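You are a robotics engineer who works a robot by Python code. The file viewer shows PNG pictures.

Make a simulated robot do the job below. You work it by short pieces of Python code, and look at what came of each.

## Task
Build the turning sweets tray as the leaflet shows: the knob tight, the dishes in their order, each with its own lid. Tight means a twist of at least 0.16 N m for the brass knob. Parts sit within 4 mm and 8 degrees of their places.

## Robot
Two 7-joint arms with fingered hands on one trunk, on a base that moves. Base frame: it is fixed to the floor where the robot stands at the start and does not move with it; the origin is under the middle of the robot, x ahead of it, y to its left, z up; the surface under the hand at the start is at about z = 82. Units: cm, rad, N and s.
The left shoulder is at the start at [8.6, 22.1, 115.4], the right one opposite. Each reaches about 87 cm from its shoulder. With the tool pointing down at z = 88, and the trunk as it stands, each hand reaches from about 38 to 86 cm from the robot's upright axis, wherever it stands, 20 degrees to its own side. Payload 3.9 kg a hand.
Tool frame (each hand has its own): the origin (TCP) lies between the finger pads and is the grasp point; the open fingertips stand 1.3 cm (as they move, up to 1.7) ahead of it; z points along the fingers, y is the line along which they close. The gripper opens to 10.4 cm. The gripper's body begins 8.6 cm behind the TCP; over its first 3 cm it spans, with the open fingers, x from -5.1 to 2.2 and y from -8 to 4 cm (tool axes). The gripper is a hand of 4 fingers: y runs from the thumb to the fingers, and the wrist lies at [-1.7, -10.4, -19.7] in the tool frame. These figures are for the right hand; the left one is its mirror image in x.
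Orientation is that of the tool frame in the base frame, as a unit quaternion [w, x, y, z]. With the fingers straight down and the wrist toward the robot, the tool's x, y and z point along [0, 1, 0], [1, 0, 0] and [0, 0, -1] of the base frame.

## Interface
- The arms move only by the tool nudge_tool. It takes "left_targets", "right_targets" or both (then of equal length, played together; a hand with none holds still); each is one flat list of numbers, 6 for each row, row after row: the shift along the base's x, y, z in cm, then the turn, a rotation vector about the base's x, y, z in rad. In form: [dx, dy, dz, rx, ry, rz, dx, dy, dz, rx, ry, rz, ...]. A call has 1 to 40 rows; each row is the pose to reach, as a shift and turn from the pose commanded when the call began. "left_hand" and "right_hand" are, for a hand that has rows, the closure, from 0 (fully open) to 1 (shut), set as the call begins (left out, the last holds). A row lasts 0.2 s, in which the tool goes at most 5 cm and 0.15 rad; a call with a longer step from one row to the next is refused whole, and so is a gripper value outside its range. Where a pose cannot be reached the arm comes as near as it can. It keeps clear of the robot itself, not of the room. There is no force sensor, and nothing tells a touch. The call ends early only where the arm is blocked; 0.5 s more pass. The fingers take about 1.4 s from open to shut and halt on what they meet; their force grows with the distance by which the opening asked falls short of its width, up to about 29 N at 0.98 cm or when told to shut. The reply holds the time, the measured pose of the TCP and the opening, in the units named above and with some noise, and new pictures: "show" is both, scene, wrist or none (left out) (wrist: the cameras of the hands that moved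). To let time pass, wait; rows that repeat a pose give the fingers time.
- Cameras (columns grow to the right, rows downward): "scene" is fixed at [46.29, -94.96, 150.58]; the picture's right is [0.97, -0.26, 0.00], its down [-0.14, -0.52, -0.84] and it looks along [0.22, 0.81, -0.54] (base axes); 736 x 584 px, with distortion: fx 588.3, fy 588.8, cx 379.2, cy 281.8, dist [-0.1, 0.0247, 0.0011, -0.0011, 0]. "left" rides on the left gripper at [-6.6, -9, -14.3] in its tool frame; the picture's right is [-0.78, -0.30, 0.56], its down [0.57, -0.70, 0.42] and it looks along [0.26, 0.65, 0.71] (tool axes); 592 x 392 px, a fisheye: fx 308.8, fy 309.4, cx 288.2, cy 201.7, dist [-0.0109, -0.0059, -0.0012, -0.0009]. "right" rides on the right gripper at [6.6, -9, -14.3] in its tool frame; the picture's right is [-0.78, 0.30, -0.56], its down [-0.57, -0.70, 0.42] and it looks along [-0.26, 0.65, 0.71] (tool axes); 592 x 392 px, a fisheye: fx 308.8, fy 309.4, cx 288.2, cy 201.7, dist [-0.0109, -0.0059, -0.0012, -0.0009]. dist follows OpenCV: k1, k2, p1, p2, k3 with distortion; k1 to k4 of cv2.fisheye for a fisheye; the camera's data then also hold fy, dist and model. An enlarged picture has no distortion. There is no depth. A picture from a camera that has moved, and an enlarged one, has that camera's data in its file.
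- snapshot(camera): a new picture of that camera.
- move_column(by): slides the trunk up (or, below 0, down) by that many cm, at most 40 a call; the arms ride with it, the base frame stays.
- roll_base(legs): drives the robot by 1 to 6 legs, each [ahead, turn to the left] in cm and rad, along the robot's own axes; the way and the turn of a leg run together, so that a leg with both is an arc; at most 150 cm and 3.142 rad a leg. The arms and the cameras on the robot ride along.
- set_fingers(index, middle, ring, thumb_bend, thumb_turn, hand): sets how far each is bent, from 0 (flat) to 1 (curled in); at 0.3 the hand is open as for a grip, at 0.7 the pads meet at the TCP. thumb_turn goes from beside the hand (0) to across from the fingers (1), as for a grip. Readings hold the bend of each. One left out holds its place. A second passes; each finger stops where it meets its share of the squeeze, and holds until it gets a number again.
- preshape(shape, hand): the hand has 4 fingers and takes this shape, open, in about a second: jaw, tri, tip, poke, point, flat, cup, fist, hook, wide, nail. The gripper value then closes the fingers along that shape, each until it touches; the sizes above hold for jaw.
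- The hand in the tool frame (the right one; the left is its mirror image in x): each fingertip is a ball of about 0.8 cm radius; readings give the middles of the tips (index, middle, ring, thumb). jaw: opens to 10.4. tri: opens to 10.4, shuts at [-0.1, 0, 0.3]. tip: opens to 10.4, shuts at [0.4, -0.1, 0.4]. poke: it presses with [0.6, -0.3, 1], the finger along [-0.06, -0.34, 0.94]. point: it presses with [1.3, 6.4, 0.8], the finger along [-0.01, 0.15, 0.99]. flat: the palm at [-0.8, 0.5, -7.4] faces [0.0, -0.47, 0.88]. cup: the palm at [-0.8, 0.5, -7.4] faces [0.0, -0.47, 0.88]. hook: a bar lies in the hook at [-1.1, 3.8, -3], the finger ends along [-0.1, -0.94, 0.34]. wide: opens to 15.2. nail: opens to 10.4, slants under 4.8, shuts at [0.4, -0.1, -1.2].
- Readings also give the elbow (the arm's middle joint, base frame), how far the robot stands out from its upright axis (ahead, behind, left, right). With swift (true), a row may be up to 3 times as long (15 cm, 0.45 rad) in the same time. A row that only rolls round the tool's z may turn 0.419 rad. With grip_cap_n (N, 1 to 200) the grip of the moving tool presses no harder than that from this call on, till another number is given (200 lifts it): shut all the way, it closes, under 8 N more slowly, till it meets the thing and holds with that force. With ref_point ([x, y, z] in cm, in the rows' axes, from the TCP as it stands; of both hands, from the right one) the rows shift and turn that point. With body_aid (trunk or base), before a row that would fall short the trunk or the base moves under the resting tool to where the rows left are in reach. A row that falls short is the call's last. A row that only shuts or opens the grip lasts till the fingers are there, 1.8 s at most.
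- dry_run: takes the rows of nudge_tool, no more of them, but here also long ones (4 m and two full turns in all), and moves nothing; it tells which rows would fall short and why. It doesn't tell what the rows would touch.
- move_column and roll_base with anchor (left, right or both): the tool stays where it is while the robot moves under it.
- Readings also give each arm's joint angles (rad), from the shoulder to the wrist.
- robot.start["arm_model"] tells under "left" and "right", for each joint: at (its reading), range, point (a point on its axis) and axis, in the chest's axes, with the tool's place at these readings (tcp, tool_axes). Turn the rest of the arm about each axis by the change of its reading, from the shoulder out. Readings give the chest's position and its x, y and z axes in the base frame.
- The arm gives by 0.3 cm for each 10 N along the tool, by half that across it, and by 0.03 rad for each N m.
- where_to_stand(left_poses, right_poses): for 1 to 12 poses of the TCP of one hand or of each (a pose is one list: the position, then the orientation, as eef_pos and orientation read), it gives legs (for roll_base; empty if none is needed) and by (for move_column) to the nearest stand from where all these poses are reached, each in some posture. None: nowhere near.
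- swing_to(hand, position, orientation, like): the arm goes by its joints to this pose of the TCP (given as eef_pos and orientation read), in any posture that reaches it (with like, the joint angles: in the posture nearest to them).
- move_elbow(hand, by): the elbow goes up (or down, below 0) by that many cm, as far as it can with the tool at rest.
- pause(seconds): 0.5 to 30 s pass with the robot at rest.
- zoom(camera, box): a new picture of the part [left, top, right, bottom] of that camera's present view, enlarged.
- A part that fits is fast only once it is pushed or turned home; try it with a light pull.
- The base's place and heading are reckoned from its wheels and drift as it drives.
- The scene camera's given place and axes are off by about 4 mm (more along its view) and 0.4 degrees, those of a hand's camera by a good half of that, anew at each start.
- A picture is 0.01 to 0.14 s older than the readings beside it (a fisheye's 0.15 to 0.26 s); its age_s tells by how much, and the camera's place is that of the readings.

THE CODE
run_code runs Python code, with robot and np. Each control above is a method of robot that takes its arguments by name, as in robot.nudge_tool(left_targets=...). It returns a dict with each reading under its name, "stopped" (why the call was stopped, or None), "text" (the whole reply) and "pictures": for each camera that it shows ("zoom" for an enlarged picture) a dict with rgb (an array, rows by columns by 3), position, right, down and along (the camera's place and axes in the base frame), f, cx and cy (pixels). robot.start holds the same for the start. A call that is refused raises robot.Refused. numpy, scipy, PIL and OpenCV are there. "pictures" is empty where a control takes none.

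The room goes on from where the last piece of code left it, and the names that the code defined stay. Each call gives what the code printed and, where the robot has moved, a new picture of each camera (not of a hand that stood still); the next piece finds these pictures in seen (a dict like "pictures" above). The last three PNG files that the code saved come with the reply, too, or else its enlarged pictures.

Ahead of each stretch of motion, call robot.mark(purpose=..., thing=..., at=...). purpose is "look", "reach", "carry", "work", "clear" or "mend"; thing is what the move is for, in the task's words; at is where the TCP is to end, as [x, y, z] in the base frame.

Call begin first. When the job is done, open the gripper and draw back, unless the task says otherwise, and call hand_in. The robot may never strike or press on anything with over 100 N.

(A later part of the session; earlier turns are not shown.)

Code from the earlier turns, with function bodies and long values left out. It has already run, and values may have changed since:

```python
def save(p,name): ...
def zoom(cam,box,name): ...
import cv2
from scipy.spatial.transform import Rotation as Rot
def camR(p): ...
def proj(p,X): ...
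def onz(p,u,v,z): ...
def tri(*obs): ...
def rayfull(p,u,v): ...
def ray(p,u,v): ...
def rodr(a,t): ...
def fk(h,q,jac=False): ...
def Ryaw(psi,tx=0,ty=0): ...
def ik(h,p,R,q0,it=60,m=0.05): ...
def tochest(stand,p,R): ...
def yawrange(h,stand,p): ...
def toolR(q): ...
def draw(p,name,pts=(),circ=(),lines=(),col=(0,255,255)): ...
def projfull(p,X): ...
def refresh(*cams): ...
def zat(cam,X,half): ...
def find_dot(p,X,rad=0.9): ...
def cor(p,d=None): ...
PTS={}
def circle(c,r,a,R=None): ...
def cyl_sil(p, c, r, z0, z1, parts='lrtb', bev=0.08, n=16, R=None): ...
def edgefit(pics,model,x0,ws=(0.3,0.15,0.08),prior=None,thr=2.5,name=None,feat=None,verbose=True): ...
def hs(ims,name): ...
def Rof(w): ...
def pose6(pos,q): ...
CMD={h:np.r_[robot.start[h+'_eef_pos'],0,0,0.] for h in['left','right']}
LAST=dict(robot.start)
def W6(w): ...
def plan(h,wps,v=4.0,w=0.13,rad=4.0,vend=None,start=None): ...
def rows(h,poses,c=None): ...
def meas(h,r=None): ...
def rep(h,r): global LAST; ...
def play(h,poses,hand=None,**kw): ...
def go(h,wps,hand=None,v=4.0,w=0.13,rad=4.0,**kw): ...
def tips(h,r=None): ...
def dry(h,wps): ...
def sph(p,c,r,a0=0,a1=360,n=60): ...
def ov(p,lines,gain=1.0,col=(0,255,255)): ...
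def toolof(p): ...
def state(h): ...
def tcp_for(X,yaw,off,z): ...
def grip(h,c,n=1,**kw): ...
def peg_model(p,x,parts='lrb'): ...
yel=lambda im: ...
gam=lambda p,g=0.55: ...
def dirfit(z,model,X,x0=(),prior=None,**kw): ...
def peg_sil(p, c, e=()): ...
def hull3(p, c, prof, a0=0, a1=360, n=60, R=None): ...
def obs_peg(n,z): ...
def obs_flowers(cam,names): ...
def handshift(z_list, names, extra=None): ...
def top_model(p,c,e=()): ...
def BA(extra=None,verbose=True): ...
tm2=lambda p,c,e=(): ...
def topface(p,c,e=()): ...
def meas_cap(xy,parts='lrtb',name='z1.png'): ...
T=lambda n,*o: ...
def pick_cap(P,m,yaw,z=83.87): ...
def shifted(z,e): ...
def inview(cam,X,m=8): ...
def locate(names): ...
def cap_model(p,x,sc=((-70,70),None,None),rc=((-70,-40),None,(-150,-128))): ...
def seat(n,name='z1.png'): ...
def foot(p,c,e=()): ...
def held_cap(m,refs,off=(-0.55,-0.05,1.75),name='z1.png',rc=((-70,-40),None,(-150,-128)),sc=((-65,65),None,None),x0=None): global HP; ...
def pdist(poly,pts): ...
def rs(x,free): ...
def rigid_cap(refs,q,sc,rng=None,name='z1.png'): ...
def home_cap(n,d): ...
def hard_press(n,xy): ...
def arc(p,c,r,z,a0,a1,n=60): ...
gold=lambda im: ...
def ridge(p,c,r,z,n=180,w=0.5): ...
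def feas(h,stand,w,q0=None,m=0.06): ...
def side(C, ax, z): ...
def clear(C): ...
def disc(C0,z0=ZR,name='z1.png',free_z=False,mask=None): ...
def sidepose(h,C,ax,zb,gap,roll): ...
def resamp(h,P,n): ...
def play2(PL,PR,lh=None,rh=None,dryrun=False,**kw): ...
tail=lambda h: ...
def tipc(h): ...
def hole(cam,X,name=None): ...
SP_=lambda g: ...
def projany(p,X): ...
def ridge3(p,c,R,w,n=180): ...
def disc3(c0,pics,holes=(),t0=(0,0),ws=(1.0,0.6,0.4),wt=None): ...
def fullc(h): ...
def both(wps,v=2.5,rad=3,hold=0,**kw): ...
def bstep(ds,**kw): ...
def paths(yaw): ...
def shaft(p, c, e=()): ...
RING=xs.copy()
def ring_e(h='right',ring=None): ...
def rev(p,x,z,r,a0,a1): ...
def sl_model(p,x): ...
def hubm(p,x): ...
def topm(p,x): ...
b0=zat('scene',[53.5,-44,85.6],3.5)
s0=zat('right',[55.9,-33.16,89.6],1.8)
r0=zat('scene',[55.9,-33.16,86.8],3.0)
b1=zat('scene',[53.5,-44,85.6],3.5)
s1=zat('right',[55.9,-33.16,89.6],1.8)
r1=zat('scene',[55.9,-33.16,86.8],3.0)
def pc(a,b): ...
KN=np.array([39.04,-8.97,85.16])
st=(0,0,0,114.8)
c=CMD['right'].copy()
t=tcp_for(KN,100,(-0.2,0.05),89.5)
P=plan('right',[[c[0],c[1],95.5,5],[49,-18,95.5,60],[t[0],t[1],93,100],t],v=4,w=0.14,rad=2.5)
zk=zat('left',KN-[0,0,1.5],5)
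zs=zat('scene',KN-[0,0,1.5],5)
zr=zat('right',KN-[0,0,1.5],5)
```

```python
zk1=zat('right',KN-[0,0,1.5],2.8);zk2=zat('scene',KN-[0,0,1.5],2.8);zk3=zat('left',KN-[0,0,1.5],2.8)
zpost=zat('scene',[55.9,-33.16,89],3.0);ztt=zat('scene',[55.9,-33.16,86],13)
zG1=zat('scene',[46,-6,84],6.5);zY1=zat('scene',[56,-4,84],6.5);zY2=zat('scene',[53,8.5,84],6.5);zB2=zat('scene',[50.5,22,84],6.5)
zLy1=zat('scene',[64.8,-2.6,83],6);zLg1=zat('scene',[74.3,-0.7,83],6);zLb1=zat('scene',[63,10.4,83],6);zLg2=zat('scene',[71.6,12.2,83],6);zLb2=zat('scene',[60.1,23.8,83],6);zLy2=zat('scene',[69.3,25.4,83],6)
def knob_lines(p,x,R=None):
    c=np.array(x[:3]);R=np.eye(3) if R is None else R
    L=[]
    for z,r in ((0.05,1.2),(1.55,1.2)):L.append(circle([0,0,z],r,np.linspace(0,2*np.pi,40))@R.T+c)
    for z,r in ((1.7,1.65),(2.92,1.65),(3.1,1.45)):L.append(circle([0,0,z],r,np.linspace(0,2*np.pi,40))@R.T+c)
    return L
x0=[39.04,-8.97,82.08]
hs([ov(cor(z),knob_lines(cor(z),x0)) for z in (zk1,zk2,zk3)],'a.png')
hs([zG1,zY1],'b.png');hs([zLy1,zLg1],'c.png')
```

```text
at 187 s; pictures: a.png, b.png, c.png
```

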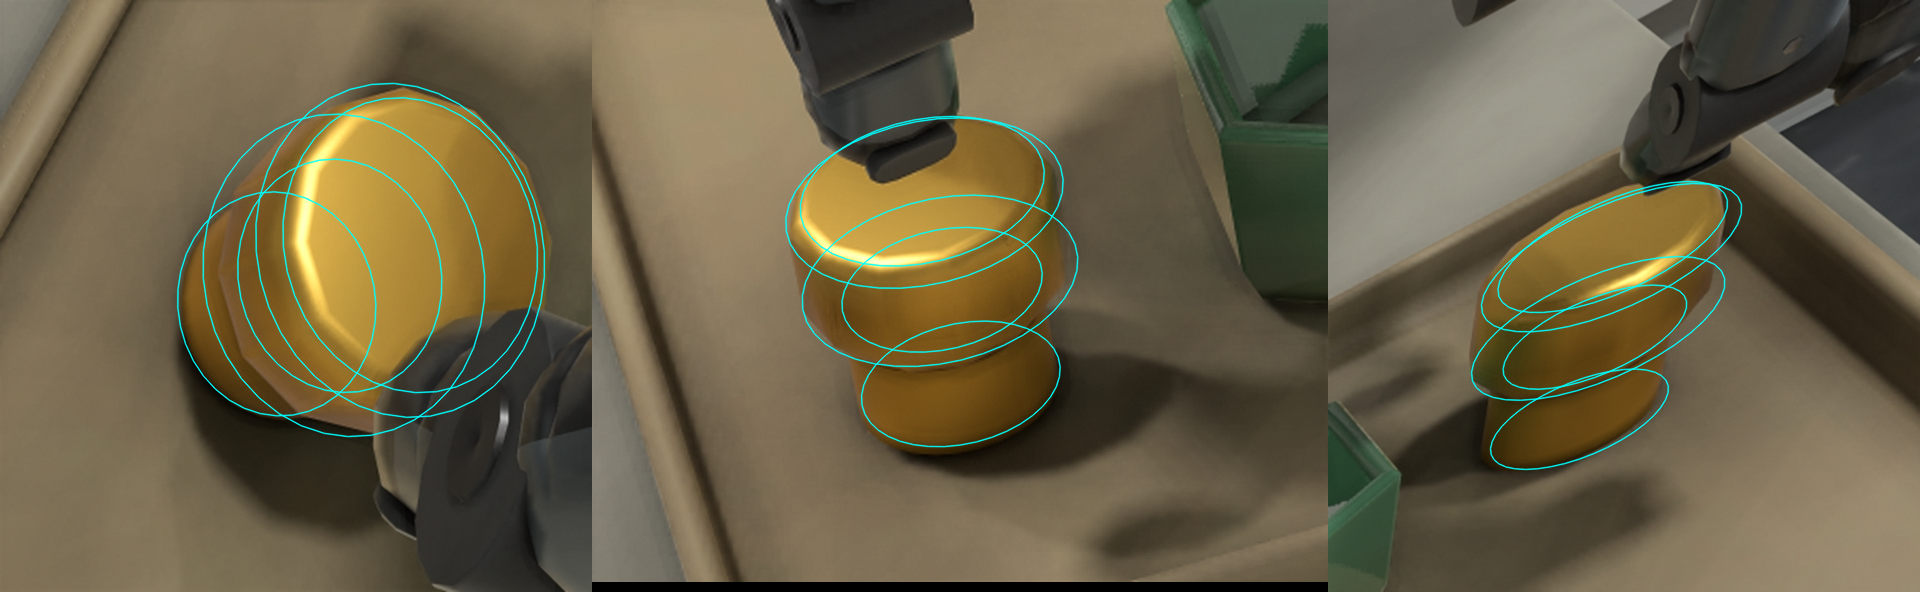

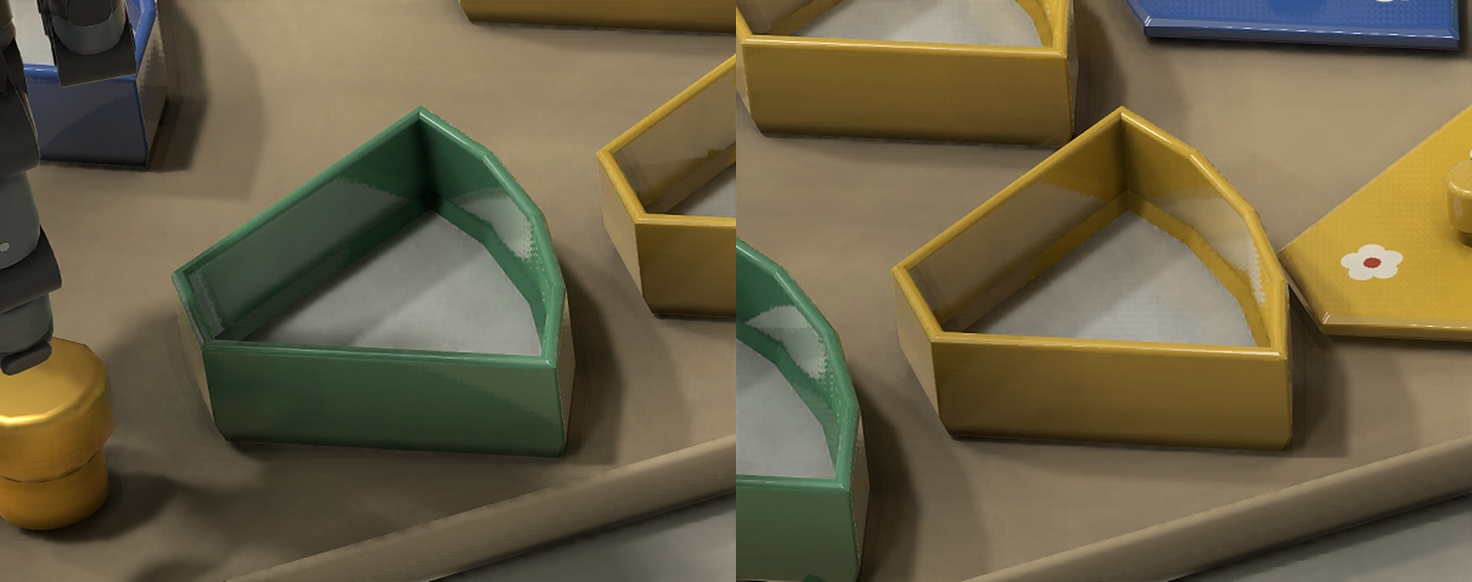

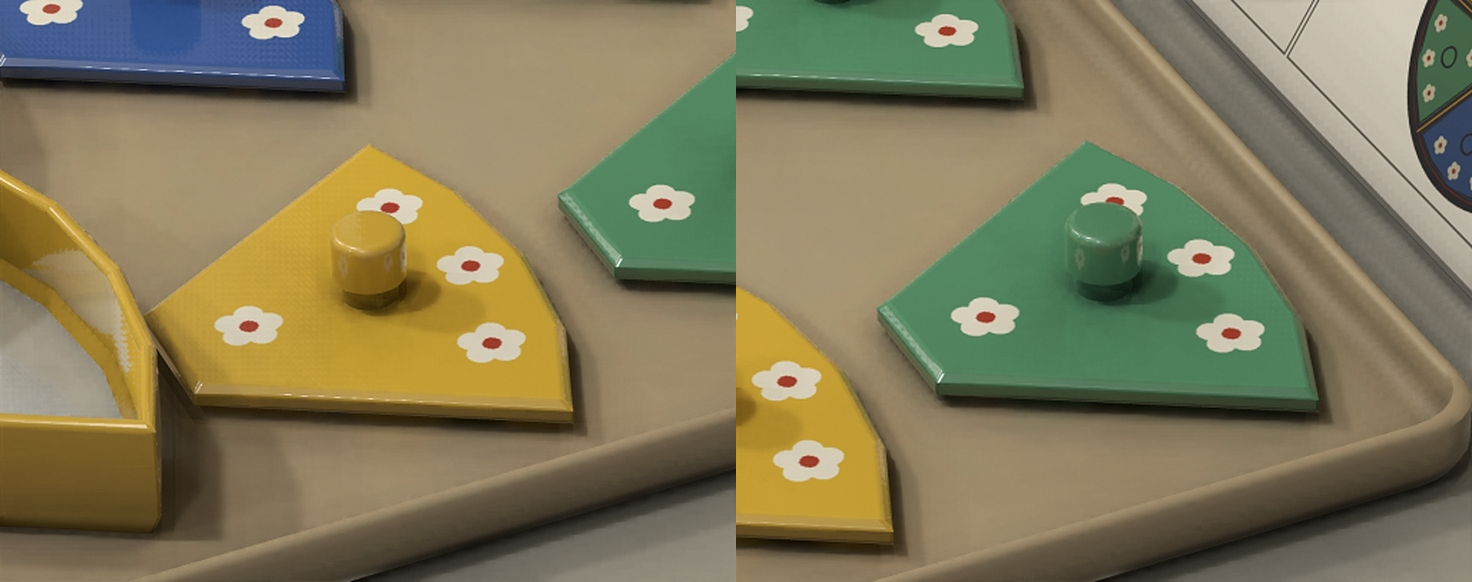

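```python
def knob_sil(p,c,R,sh,rngs):
    rh,rs_,H,zb=sh
    head=[(zb,rh-0.2),(zb+0.2,rh),(H-0.2,rh),(H,rh-0.2)];stem=[(0,rs_-0.12),(0.12,rs_),(zb,rs_)]
    out=[]
    for kind,a0,a1 in rngs:
        if kind=='h':out.append(hull3(p,c,head,a0,a1,max(8,int(abs(a1-a0)/4)),R))
        elif kind=='s':out.append(hull3(p,c,stem,a0,a1,max(8,int(abs(a1-a0)/4)),R))
    return out
def tst(z,rng):
    p=cor(z);return ov(p,knob_sil(p,np.array(x0),np.eye(3),(1.58,1.2,3.1,1.55),rng))
hs([tst(zk1,[('h',5,80),('h',100,175),('s',185,300)]),tst(zk2,[('h',5,60),('h',120,175),('s',185,355)]),tst(zk3,[('h',5,175),('s',185,355)])],'a.png')
```

```text
at 187 s; pictures: a.png
```

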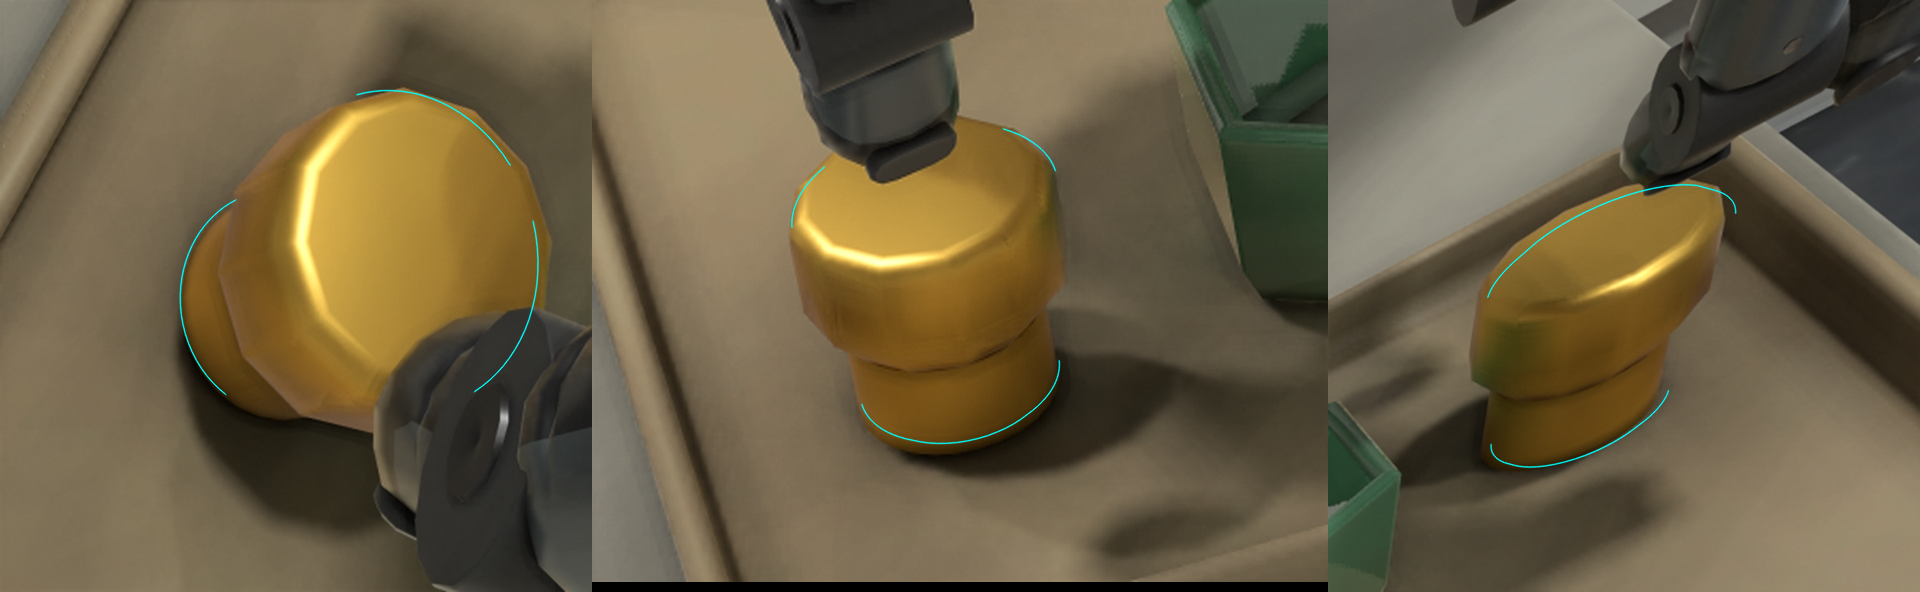

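```python
for i in range(3):state('right')
def kfit(zs,rngs,x0,sh=None,name='a.png',fixz=None):
    ps=[cor(z) if 'done' not in z else z for z in zs]
    for p,r in zip(ps,rngs):p['rng']=r
    m=lambda p,x:knob_sil(p,x[:3],np.eye(3),x[3:7],p['rng'])
    pr=lambda x:[(x[3]-1.58)/0.1,(x[4]-1.2)/0.1,(x[5]-3.1)/0.1,(x[6]-1.55)/0.01]+([(x[2]-fixz)/0.003] if fixz else [])
    return edgefit(ps,m,list(x0)+[1.58,1.2,3.1,1.55],ws=(0.2,0.1,0.06),prior=pr,name=name,feat=yel)
a=kfit([zk2],[[('h',5,70),('h',125,175),('h',185,215),('h',335,355),('s',185,355)]],x0,fixz=82.09,name='a.png')
b=kfit([zk1],[[('h',-30,150),('s',215,320)]],x0,fixz=82.09,name='b.png')
pos,R=toolof(zk1);print((b[:3]-pos)@R,pos)
```

```text
err [-0.4   0.39  0.13 -0.27 -0.04 -0.24]
err [-0.4   0.39  0.13 -0.27 -0.04 -0.24]
err [-0.4   0.39  0.13 -0.27 -0.04 -0.24]
fit [39.022 -9.206 82.09   1.512  1.201  3.39   1.55 ] n [86] med 0.006
fit [39.083 -9.003 82.09   1.574  1.207  3.286  1.55 ] n [56] med 0.005
[-0.537 -0.444  7.545] [38.448 -8.666 89.633]
at 187 s; pictures: a.png, b.png
```

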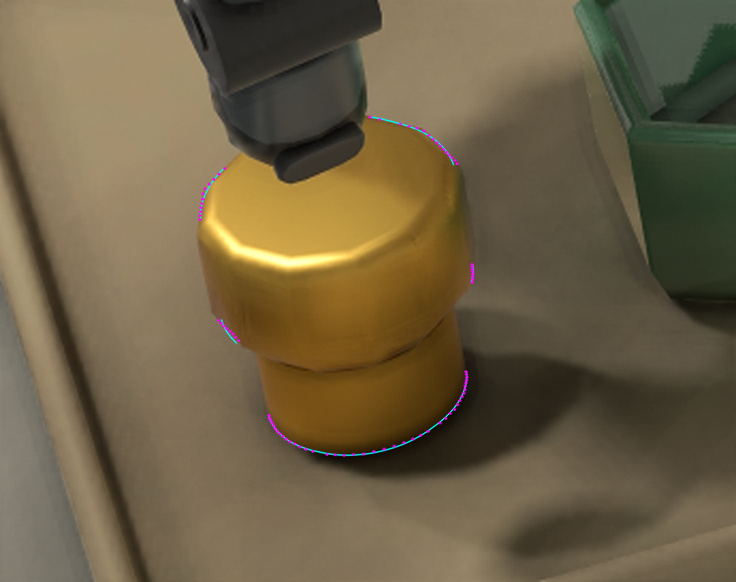

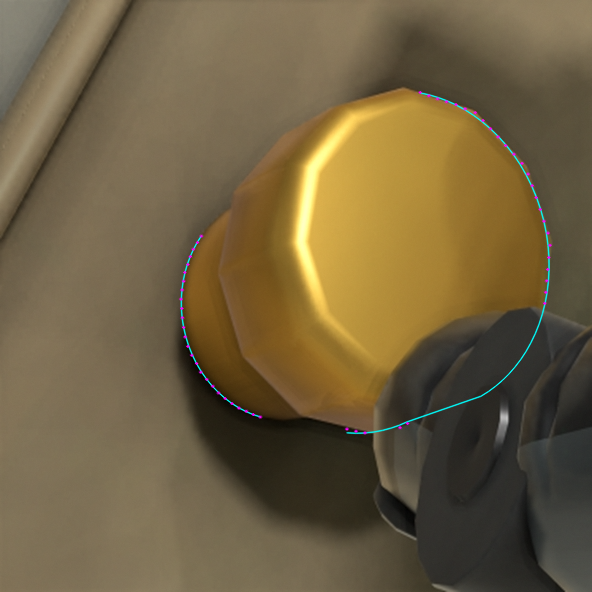

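```python
robot.mark(purpose='reach',thing='brass knob',at=[39.3,-9.3,84.95])
P=plan('right',[[39.3,-9.3,87.5,100],[39.3,-9.3,84.95,100]],v=2.0,rad=1)
play('right',list(P)+[P[-1]]*2)
refresh('scene','right')
zk1=zat('right',KN-[0,0,1.5],3.5);zk2=zat('scene',KN-[0,0,1.5],3.5)
p=cor(zk1);hs([ov(p,knob_sil(p,np.array([39.05,-9.1,82.09]),np.eye(3),(1.57,1.2,3.3,1.55),[('h',-30,150),('s',215,320)])),zk2],'a.png')
```

```text
right t 188.9 cmd [ 39.3   -9.3   84.95 100.     0.     0.  ] err [ 0.   -0.03  0.05 -0.13  0.02 -0.23] w 4.79 stop None
   ["right joints allow a turn about the tool's z of: [2.443, -2.967]"]
at 189 s; pictures: scene, right, a.png
```

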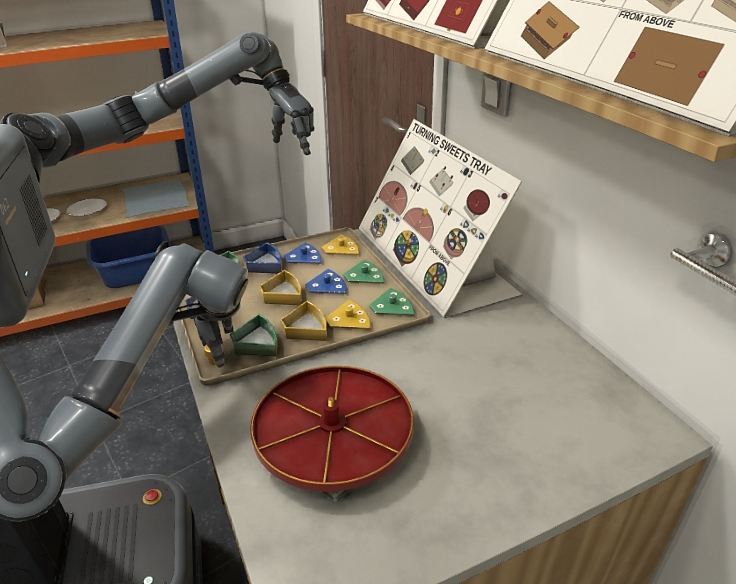

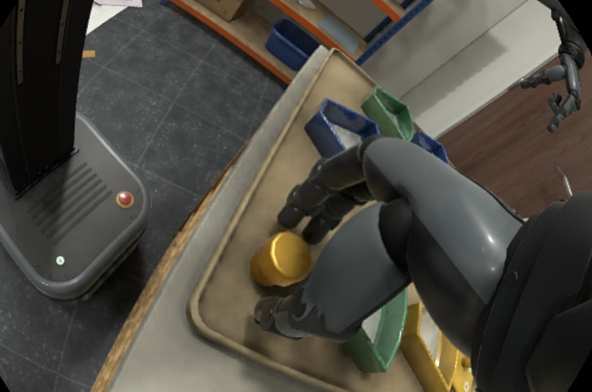

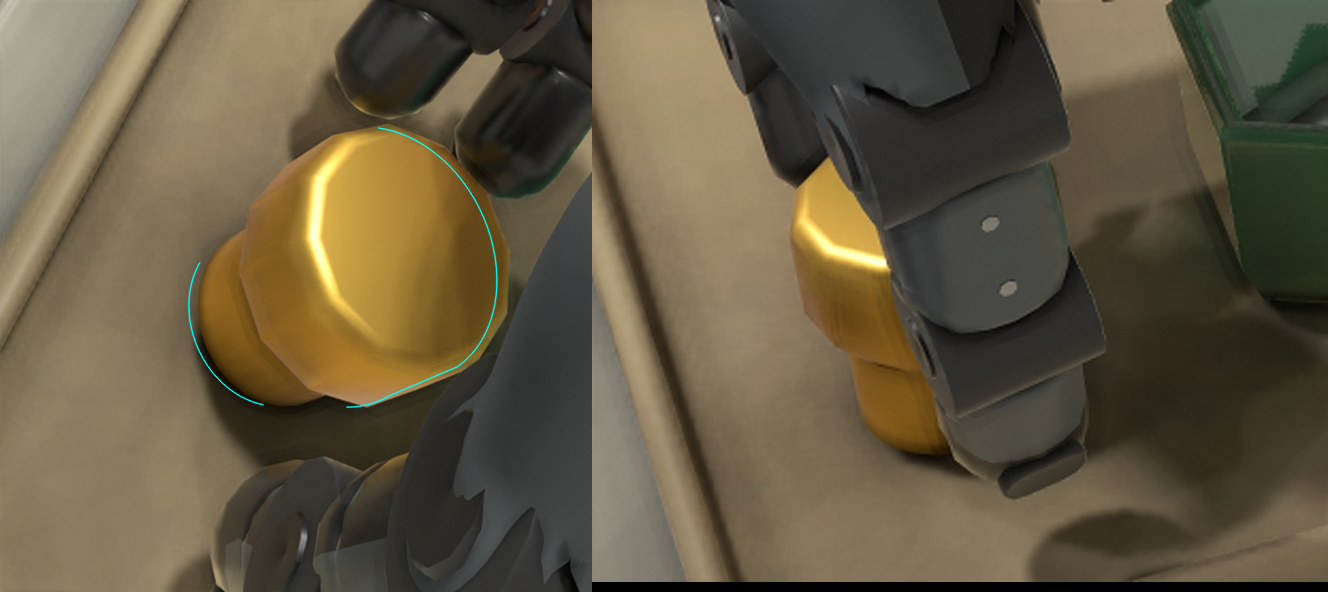

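```python
t=[39.17,-9.08,84.95,100]
play('right',[t]*6,hand=1.0,grip_cap_n=10)
refresh('scene','right')
zk1=zat('right',KN-[0,0,1.5],3.5);zk2=zat('scene',KN-[0,0,1.5],3.5)
p=cor(zk1);hs([ov(p,knob_sil(p,np.array([39.05,-9.1,82.09]),np.eye(3),(1.57,1.2,3.3,1.55),[('h',-30,150),('s',215,320)])),zk2],'a.png');print(LAST['right_fingertips'])
```

```text
right t 190.6 cmd [ 39.17  -9.08  84.95 100.     0.     0.  ] err [-0.03 -0.13  0.04 -0.13  0.02 -0.23] w 2.51 stop None
   ["right joints allow a turn about the tool's z of: [2.443, -3.142]"]
[[0.91, 1.91, 0.42], [-1.22, 1.72, 0.44], [-2.91, -0.71, -5.59], [-0.03, -2.33, 0.28]]
at 191 s; pictures: scene, right, a.png
```

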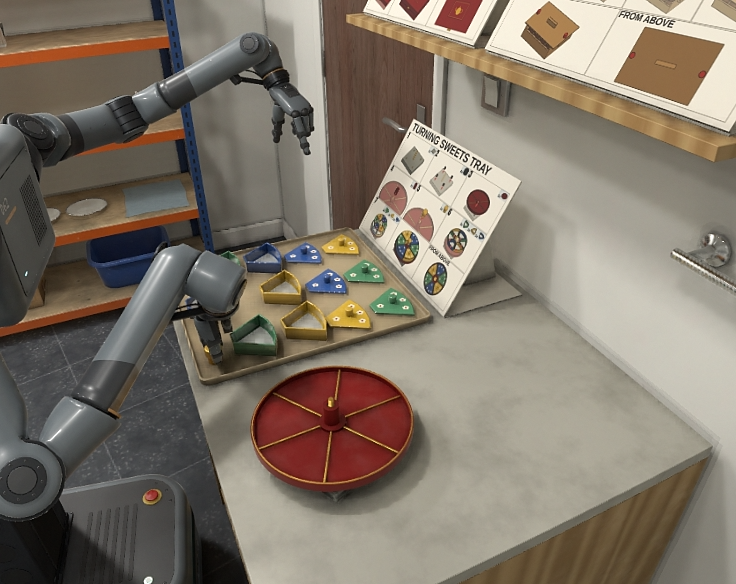

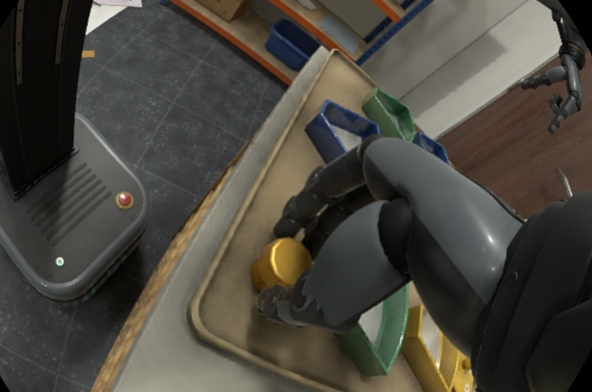

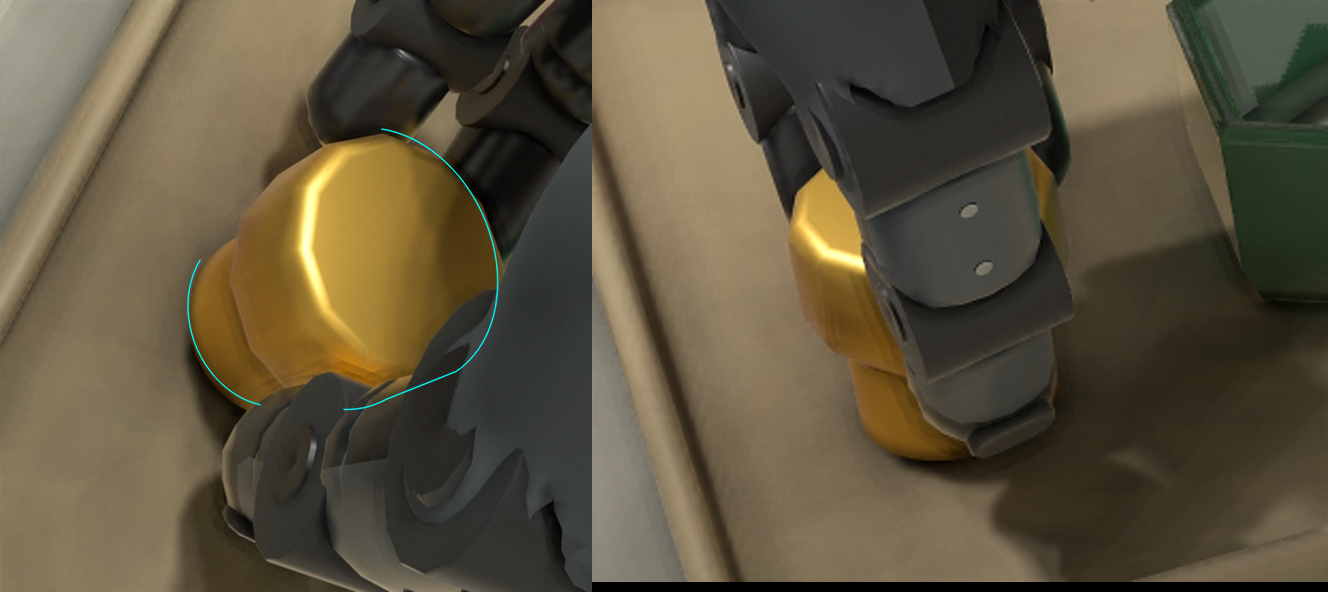

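```python
PO=np.array(PTS['post']);c=CMD['right']
for Y in (170,180,190):
    wp=[[c[0],c[1],90,100],[49,-19,95,135],[PO[0],PO[1],95.5,Y],[PO[0],PO[1],94.6,Y]]
    P=plan('right',wp,v=4,w=0.14)
    r=robot.dry_run(right_targets=rows('right',P));print(Y,len(P),r['text'].split('\n')[0][:300])
    Q=[[PO[0],PO[1],92.5,y] for y in np.arange(Y,-121,-20)]
    r=robot.dry_run(right_targets=rows('right',np.array([W6(q) for q in list(P)+Q])));print('   ',len(P)+len(Q),r['text'].split('\n')[0][:300])
```

```text
170 13 every row is in reach
    28 right hand would fall short: row 27, 28 (row 27: joint 6, 7 at its end (1 is at the shoulder); short by 0.2 cm and 1.03 rad; another posture of the arm reaches the last pose; with body_aid the robot looks for a place from which the rows are in reach)
180 14 every row is in reach
    30 right hand would fall short: row 29, 30 (row 29: joint 6, 7 at its end (1 is at the shoulder); short by 0.2 cm and 0.838 rad; another posture of the arm reaches the last pose; with body_aid the robot looks for a place from which the rows are in reach)
190 15 every row is in reach
    31 right hand would fall short: row 30, 31 (row 30: joint 6, 7 at its end (1 is at the shoulder); short by 0.1 cm and 1.03 rad; another posture of the arm reaches the last pose; with body_aid the robot looks for a place from which the rows are in reach)
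at 191 s; pictures: scene
```

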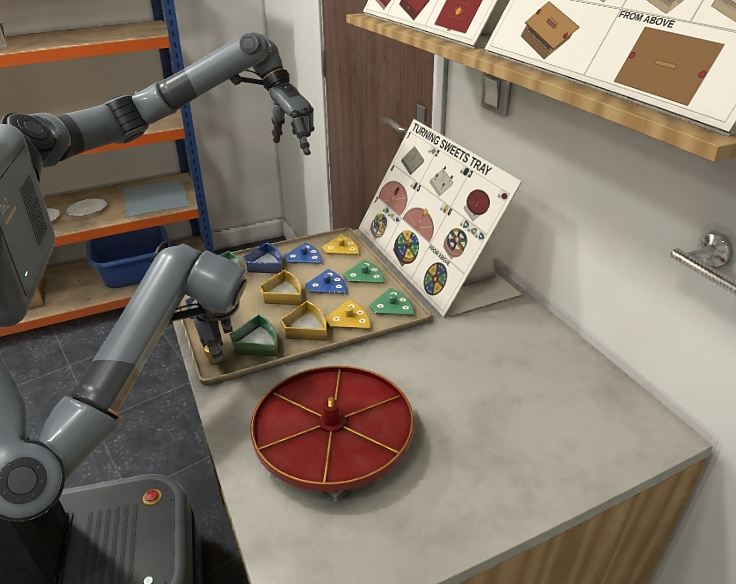

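```python
Y=180
robot.mark(purpose='carry',thing='brass knob',at=[PO[0],PO[1],94.7])
t=tcp_for(PO,Y,(0.02,-0.1),94.7)
P=plan('right',[[c[0],c[1],90,100],[49,-19,95,135],[t[0],t[1],95.8,Y],t],v=3.5,w=0.13,rad=3)
play('right',list(P)+[P[-1]]*2)
refresh('scene','right','left')
zk1=zat('right',[PO[0],PO[1],92],4);zk2=zat('scene',[PO[0],PO[1],92],4);zk3=zat('left',[PO[0],PO[1],92],4)
hs([zk1,zk2,zk3],'a.png');print(LAST['right_fingertips'],LAST['right_elbow'],LAST['right_joint angles'])
```

```text
right t 194.3 cmd [ 55.78 -33.14  94.7  180.     0.     0.  ] err [-0.05 -0.16  0.01 -0.24 -0.08 -0.08] w 2.28 stop None
   ["right joints allow a turn about the tool's z of: [5.411, -0.524]"]
[[0.83, 1.94, 0.38], [-1.05, 1.58, 0.4], [-3.03, -0.46, -6.53], [-0.03, -2.33, 0.28]] [32.37, -38.89, 120.32] [1.517, 1.047, -1.525, 1.232, 2.103, -2.004, -2.628]
at 194 s; pictures: scene, right, a.png
```

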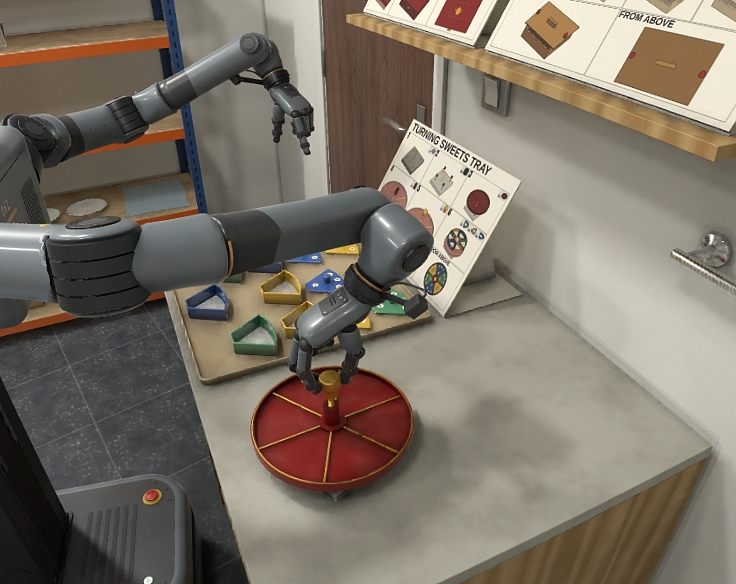

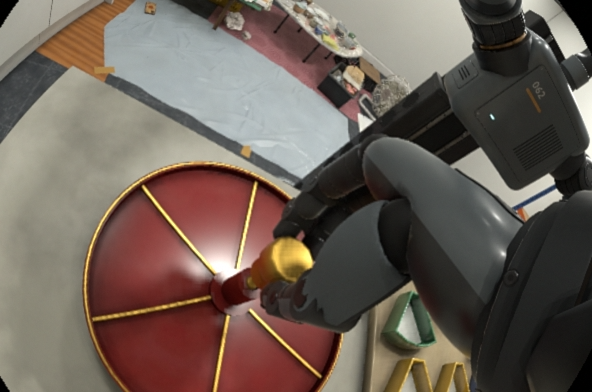

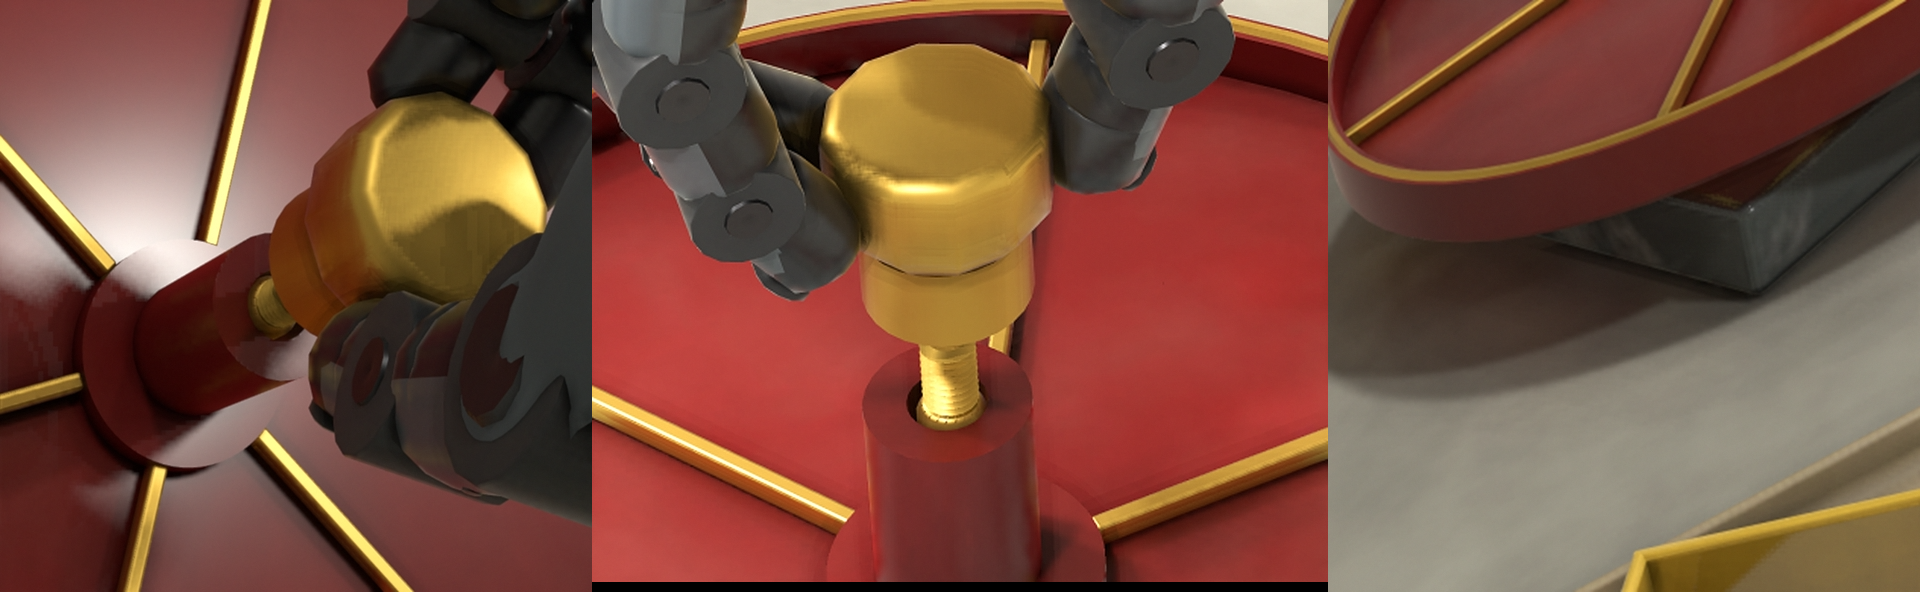

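```python
print(RING)
e=ring_e('right')
p1=shifted(zk1,e);p2=cor(zk2)
def kfit2(ps,rngs,x0,name='a.png',ws=(0.25,0.12,0.06),tp=0.03):
    for p,r in zip(ps,rngs):p['rng']=r
    m=lambda p,x:knob_sil(p,x[:3],Rot.from_rotvec([x[3],x[4],0]).as_matrix(),(x[5],x[6],x[7],1.55),p['rng'])
    pr=lambda x:[x[3]/tp,x[4]/tp,(x[5]-1.56)/0.03,(x[6]-1.2)/0.02,(x[7]-3.3)/0.05]
    return edgefit(ps,m,list(x0)+[0,0,1.56,1.2,3.3],ws=ws,prior=pr,name=name)
kx=kfit2([p1,p2],[[('h',-20,100),('h',-60,-40),('s',230,330)],[('h',30,150),('s',182,245),('s',295,358)]],[PO[0],PO[1],91.83])
print(kx[:3]-PO)
# sleeve and post overlay
def ovp(p):return ov(p,[circle([PO[0],PO[1],89.45],r,np.linspace(0,6.3,50)) for r in (0.49,1.2)]+[circle([PO[0],PO[1],86.25],r,np.linspace(0,6.3,50)) for r in (1.2,2.02)]+[np.array([PO-[0,0,1.3],PO+[0,0,4.4]])])
hs([ovp(p1),ovp(p2)],'b.png')
```

```text
[ 55.946 -33.1    86.669   0.002   0.001]
ring e [ 0.223 -0.191 -0.086  0.001 -0.002  0.   ] 89 0.005
fit [ 55.943 -33.189  91.715   0.052  -0.018   1.562   1.203   3.402] n [44, 59] med 0.01
[ 0.06  -0.029  0.951]
at 194 s; pictures: a.png, b.png
```

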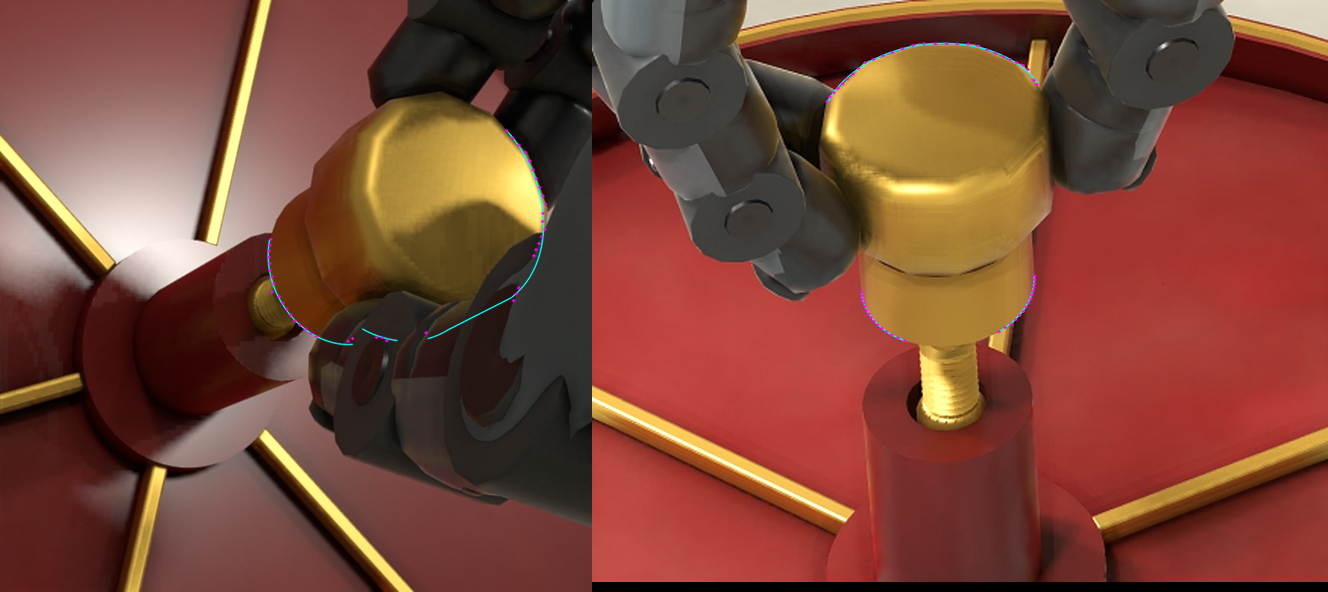

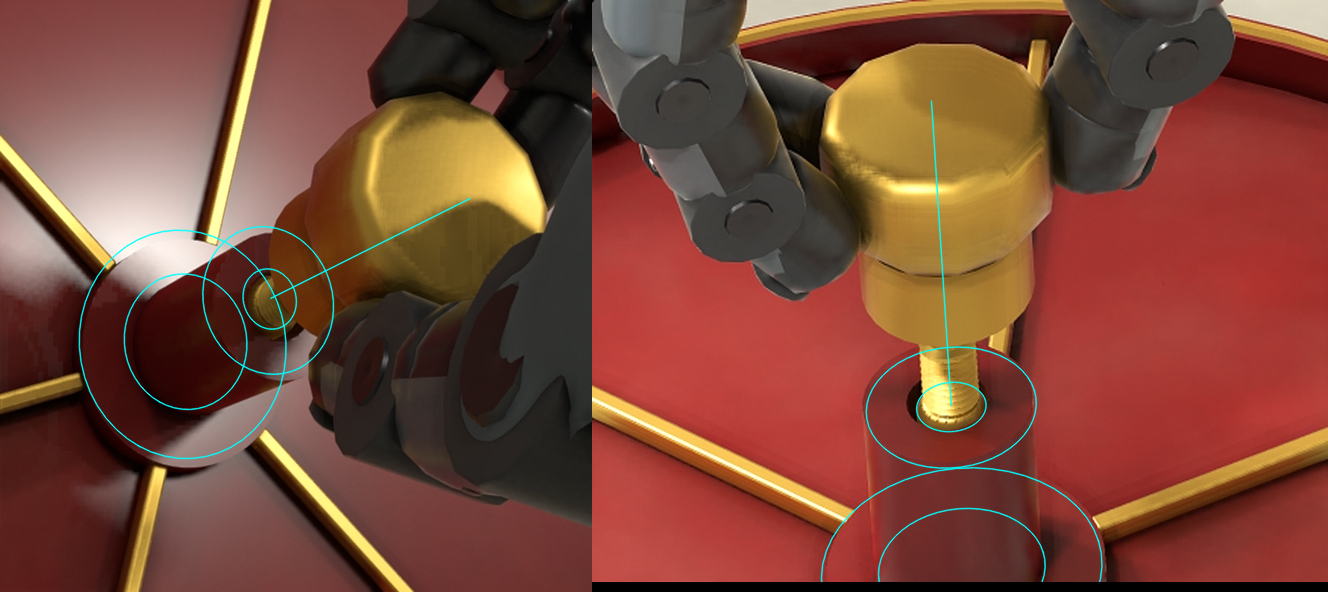

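```python
zq=zat('right',[PO[0],PO[1],89.6],1.6);q=shifted(zq,e)
zs_=zat('scene',[PO[0],PO[1],90.6],2.2);qs=cor(zs_)
def ovq(p):return ov(gam(p,0.6),[circle([PO[0],PO[1],89.45],r,np.linspace(0,6.3,50)) for r in (0.49,1.2)]+[circle([PO[0],PO[1],90.0],0.39,np.linspace(0,6.3,50)),np.array([PO-[0,0,1.3],PO+[0,0,1]])])
hs([ovq(q),ovq(qs)],'b.png')
kx=kfit2([p1,p2],[[('h',85,179),('h',181,215),('s',215,305)],[('h',30,150),('s',182,245),('s',295,358),('h',325,355)]],[PO[0],PO[1],91.75])
print(kx[:3]-PO)
```

```text
fit [ 55.945 -33.199  91.702   0.014  -0.019   1.55    1.203   3.383] n [53, 67] med 0.008
[ 0.061 -0.039  0.939]
at 194 s; pictures: b.png, a.png
```

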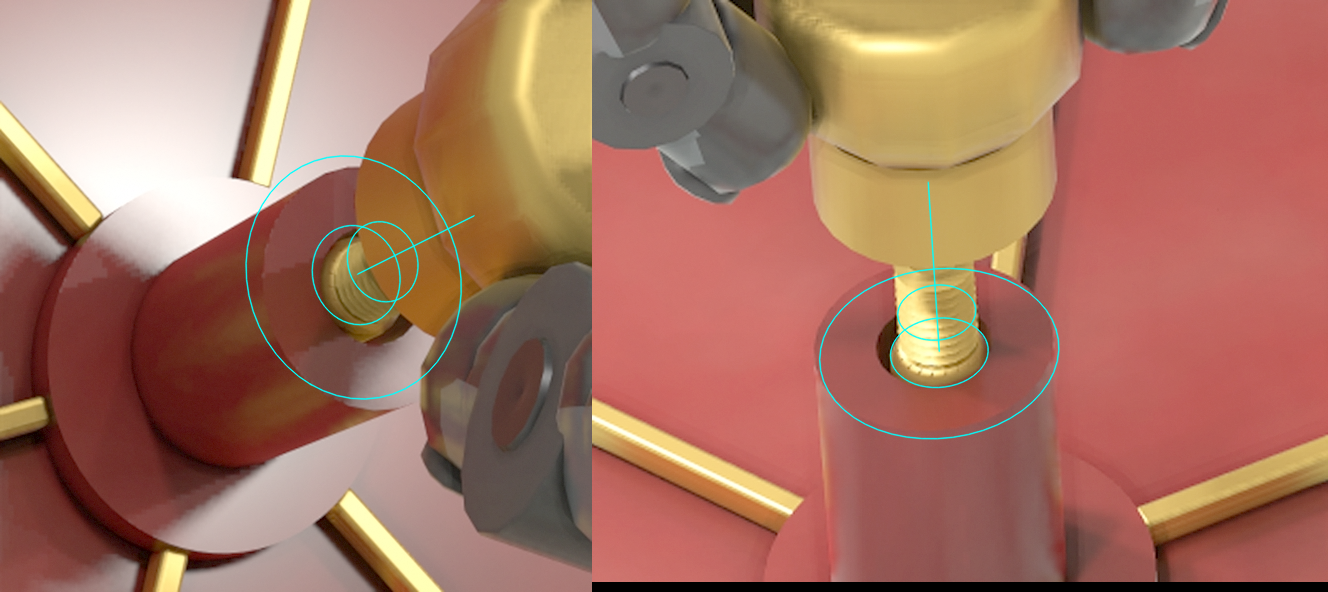

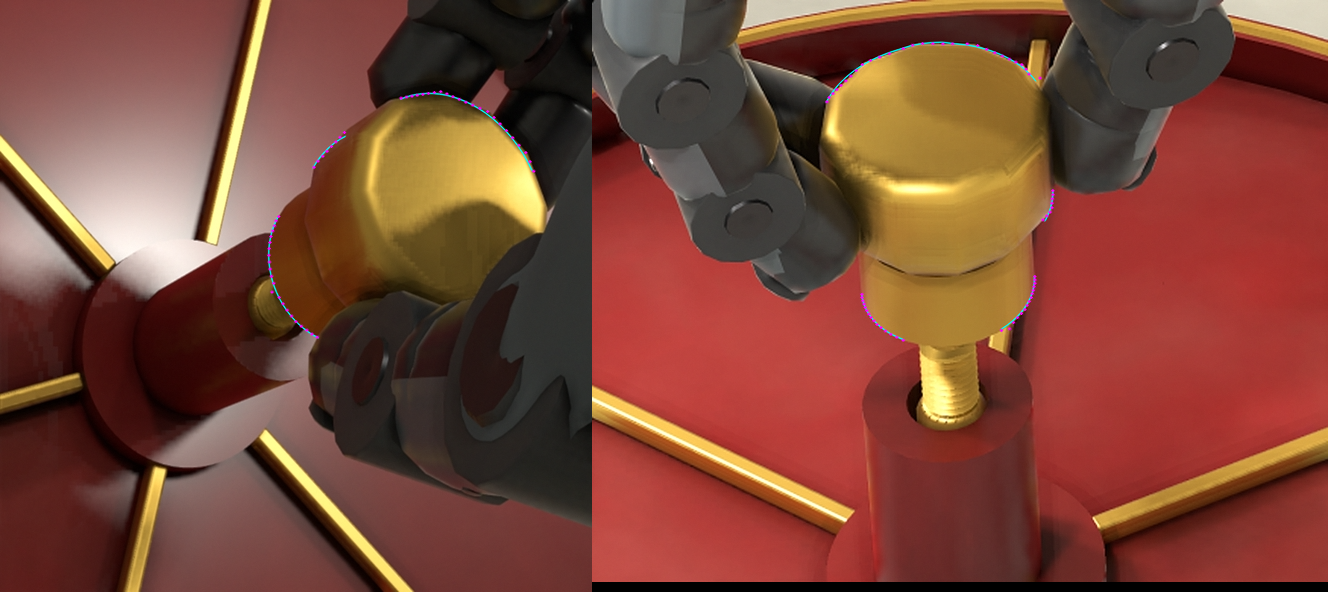

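```python
def tie(z,e,X,uv,zz=None):
    # returns e' so that X lies on the ray of pixel uv of picture z
    q=shifted(z,e);o,d=ray(q,*uv);v=np.array(X)-o;perp=v-d*(v@d);e2=e.copy();e2[:3]+=perp;return e2
u=proj(q,[PO[0],PO[1],89.45]);print(u)
e2=tie(zq,e,[PO[0],PO[1],89.45],u+[10,11]);print(e2-e)
p1=shifted(zk1,e2)
kx=kfit2([p1,p2],[[('h',85,179),('h',181,215),('s',215,305)],[('h',30,150),('s',182,245),('s',295,358),('h',325,355)]],[PO[0],PO[1],91.75])
print(kx[:3]-PO)
hs([ovq(shifted(zq,e2))],'b.png')
```

```text
[356.204 274.173]
[-0.054 -0.135 -0.024  0.     0.     0.   ]
fit [ 55.926 -33.383  91.826  -0.003  -0.009   1.559   1.201   3.351] n [51, 67] med 0.015
[ 0.042 -0.223  1.062]
at 194 s; pictures: a.png, b.png
```

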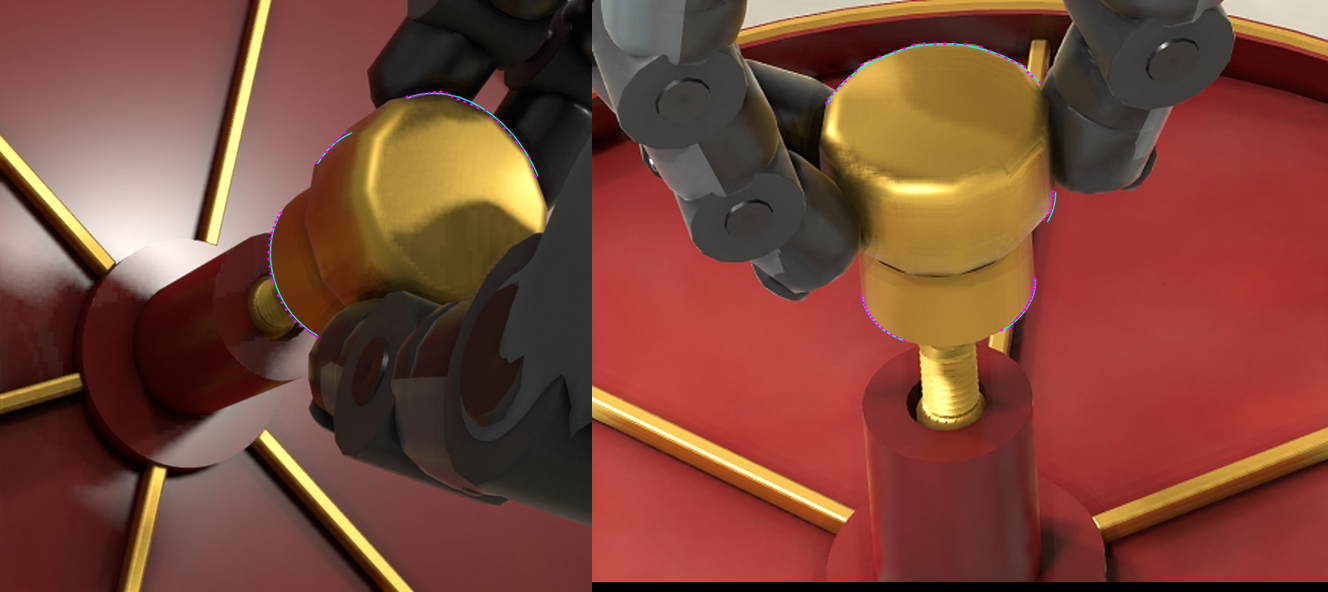

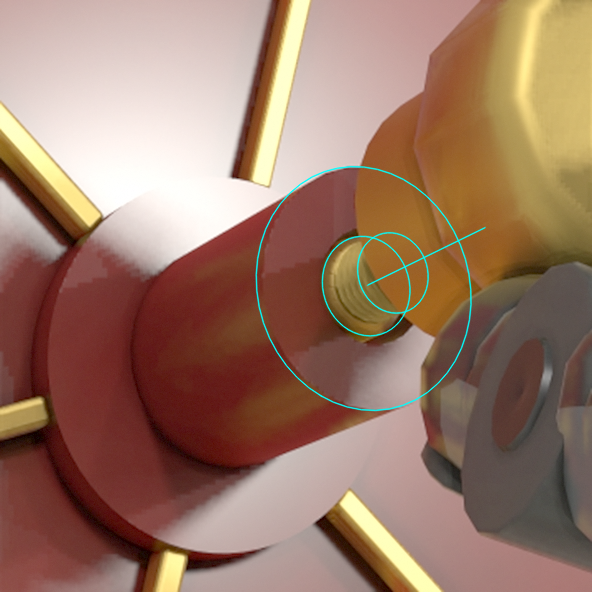

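```python
c=CMD['right'].copy();t=[c[0]-0.04,c[1]+0.17,93.85,180]
robot.mark(purpose='carry',thing='brass knob',at=[t[0],t[1],93.0])
play('right',[[t[0],t[1],94.3,180],t,t,t])
def kmeas(z0,rr=None):
    global p1,p2,zk1,zk2,e,zq
    refresh('scene','right')
    zk1=zat('right',[PO[0],PO[1],z0],4);zk2=zat('scene',[PO[0],PO[1],z0+0.5],4)
    e=ring_e('right');p1=shifted(zk1,e+(e2-E0));p2=cor(zk2)
    kx=kfit2([p1,p2],rr or [[('h',85,179),('h',181,215),('s',215,305)],[('h',30,150),('s',182,245),('s',295,358),('h',325,355)]],[PO[0],PO[1],z0])
    print('off',(kx[:3]-PO).round(3));return kx
E0=e.copy()
kx=kmeas(90.98)
hs([ovp(p1),ovp(p2)],'b.png')
```

```text
right t 195.2 cmd [ 55.74 -32.97  93.85 180.     0.     0.  ] err [-0.02 -0.05  0.13 -0.24 -0.24 -0.08] w 2.28 stop None
   ["right joints allow a turn about the tool's z of: [5.411, -0.524]"]
ring e [ 0.113 -0.089 -0.222  0.    -0.001  0.   ] 91 0.004
fit [ 55.788 -33.242  91.076  -0.008  -0.006   1.534   1.199   3.363] n [48, 68] med 0.011
off [-0.095 -0.082  0.313]
at 195 s; pictures: scene, right, a.png, b.png
```

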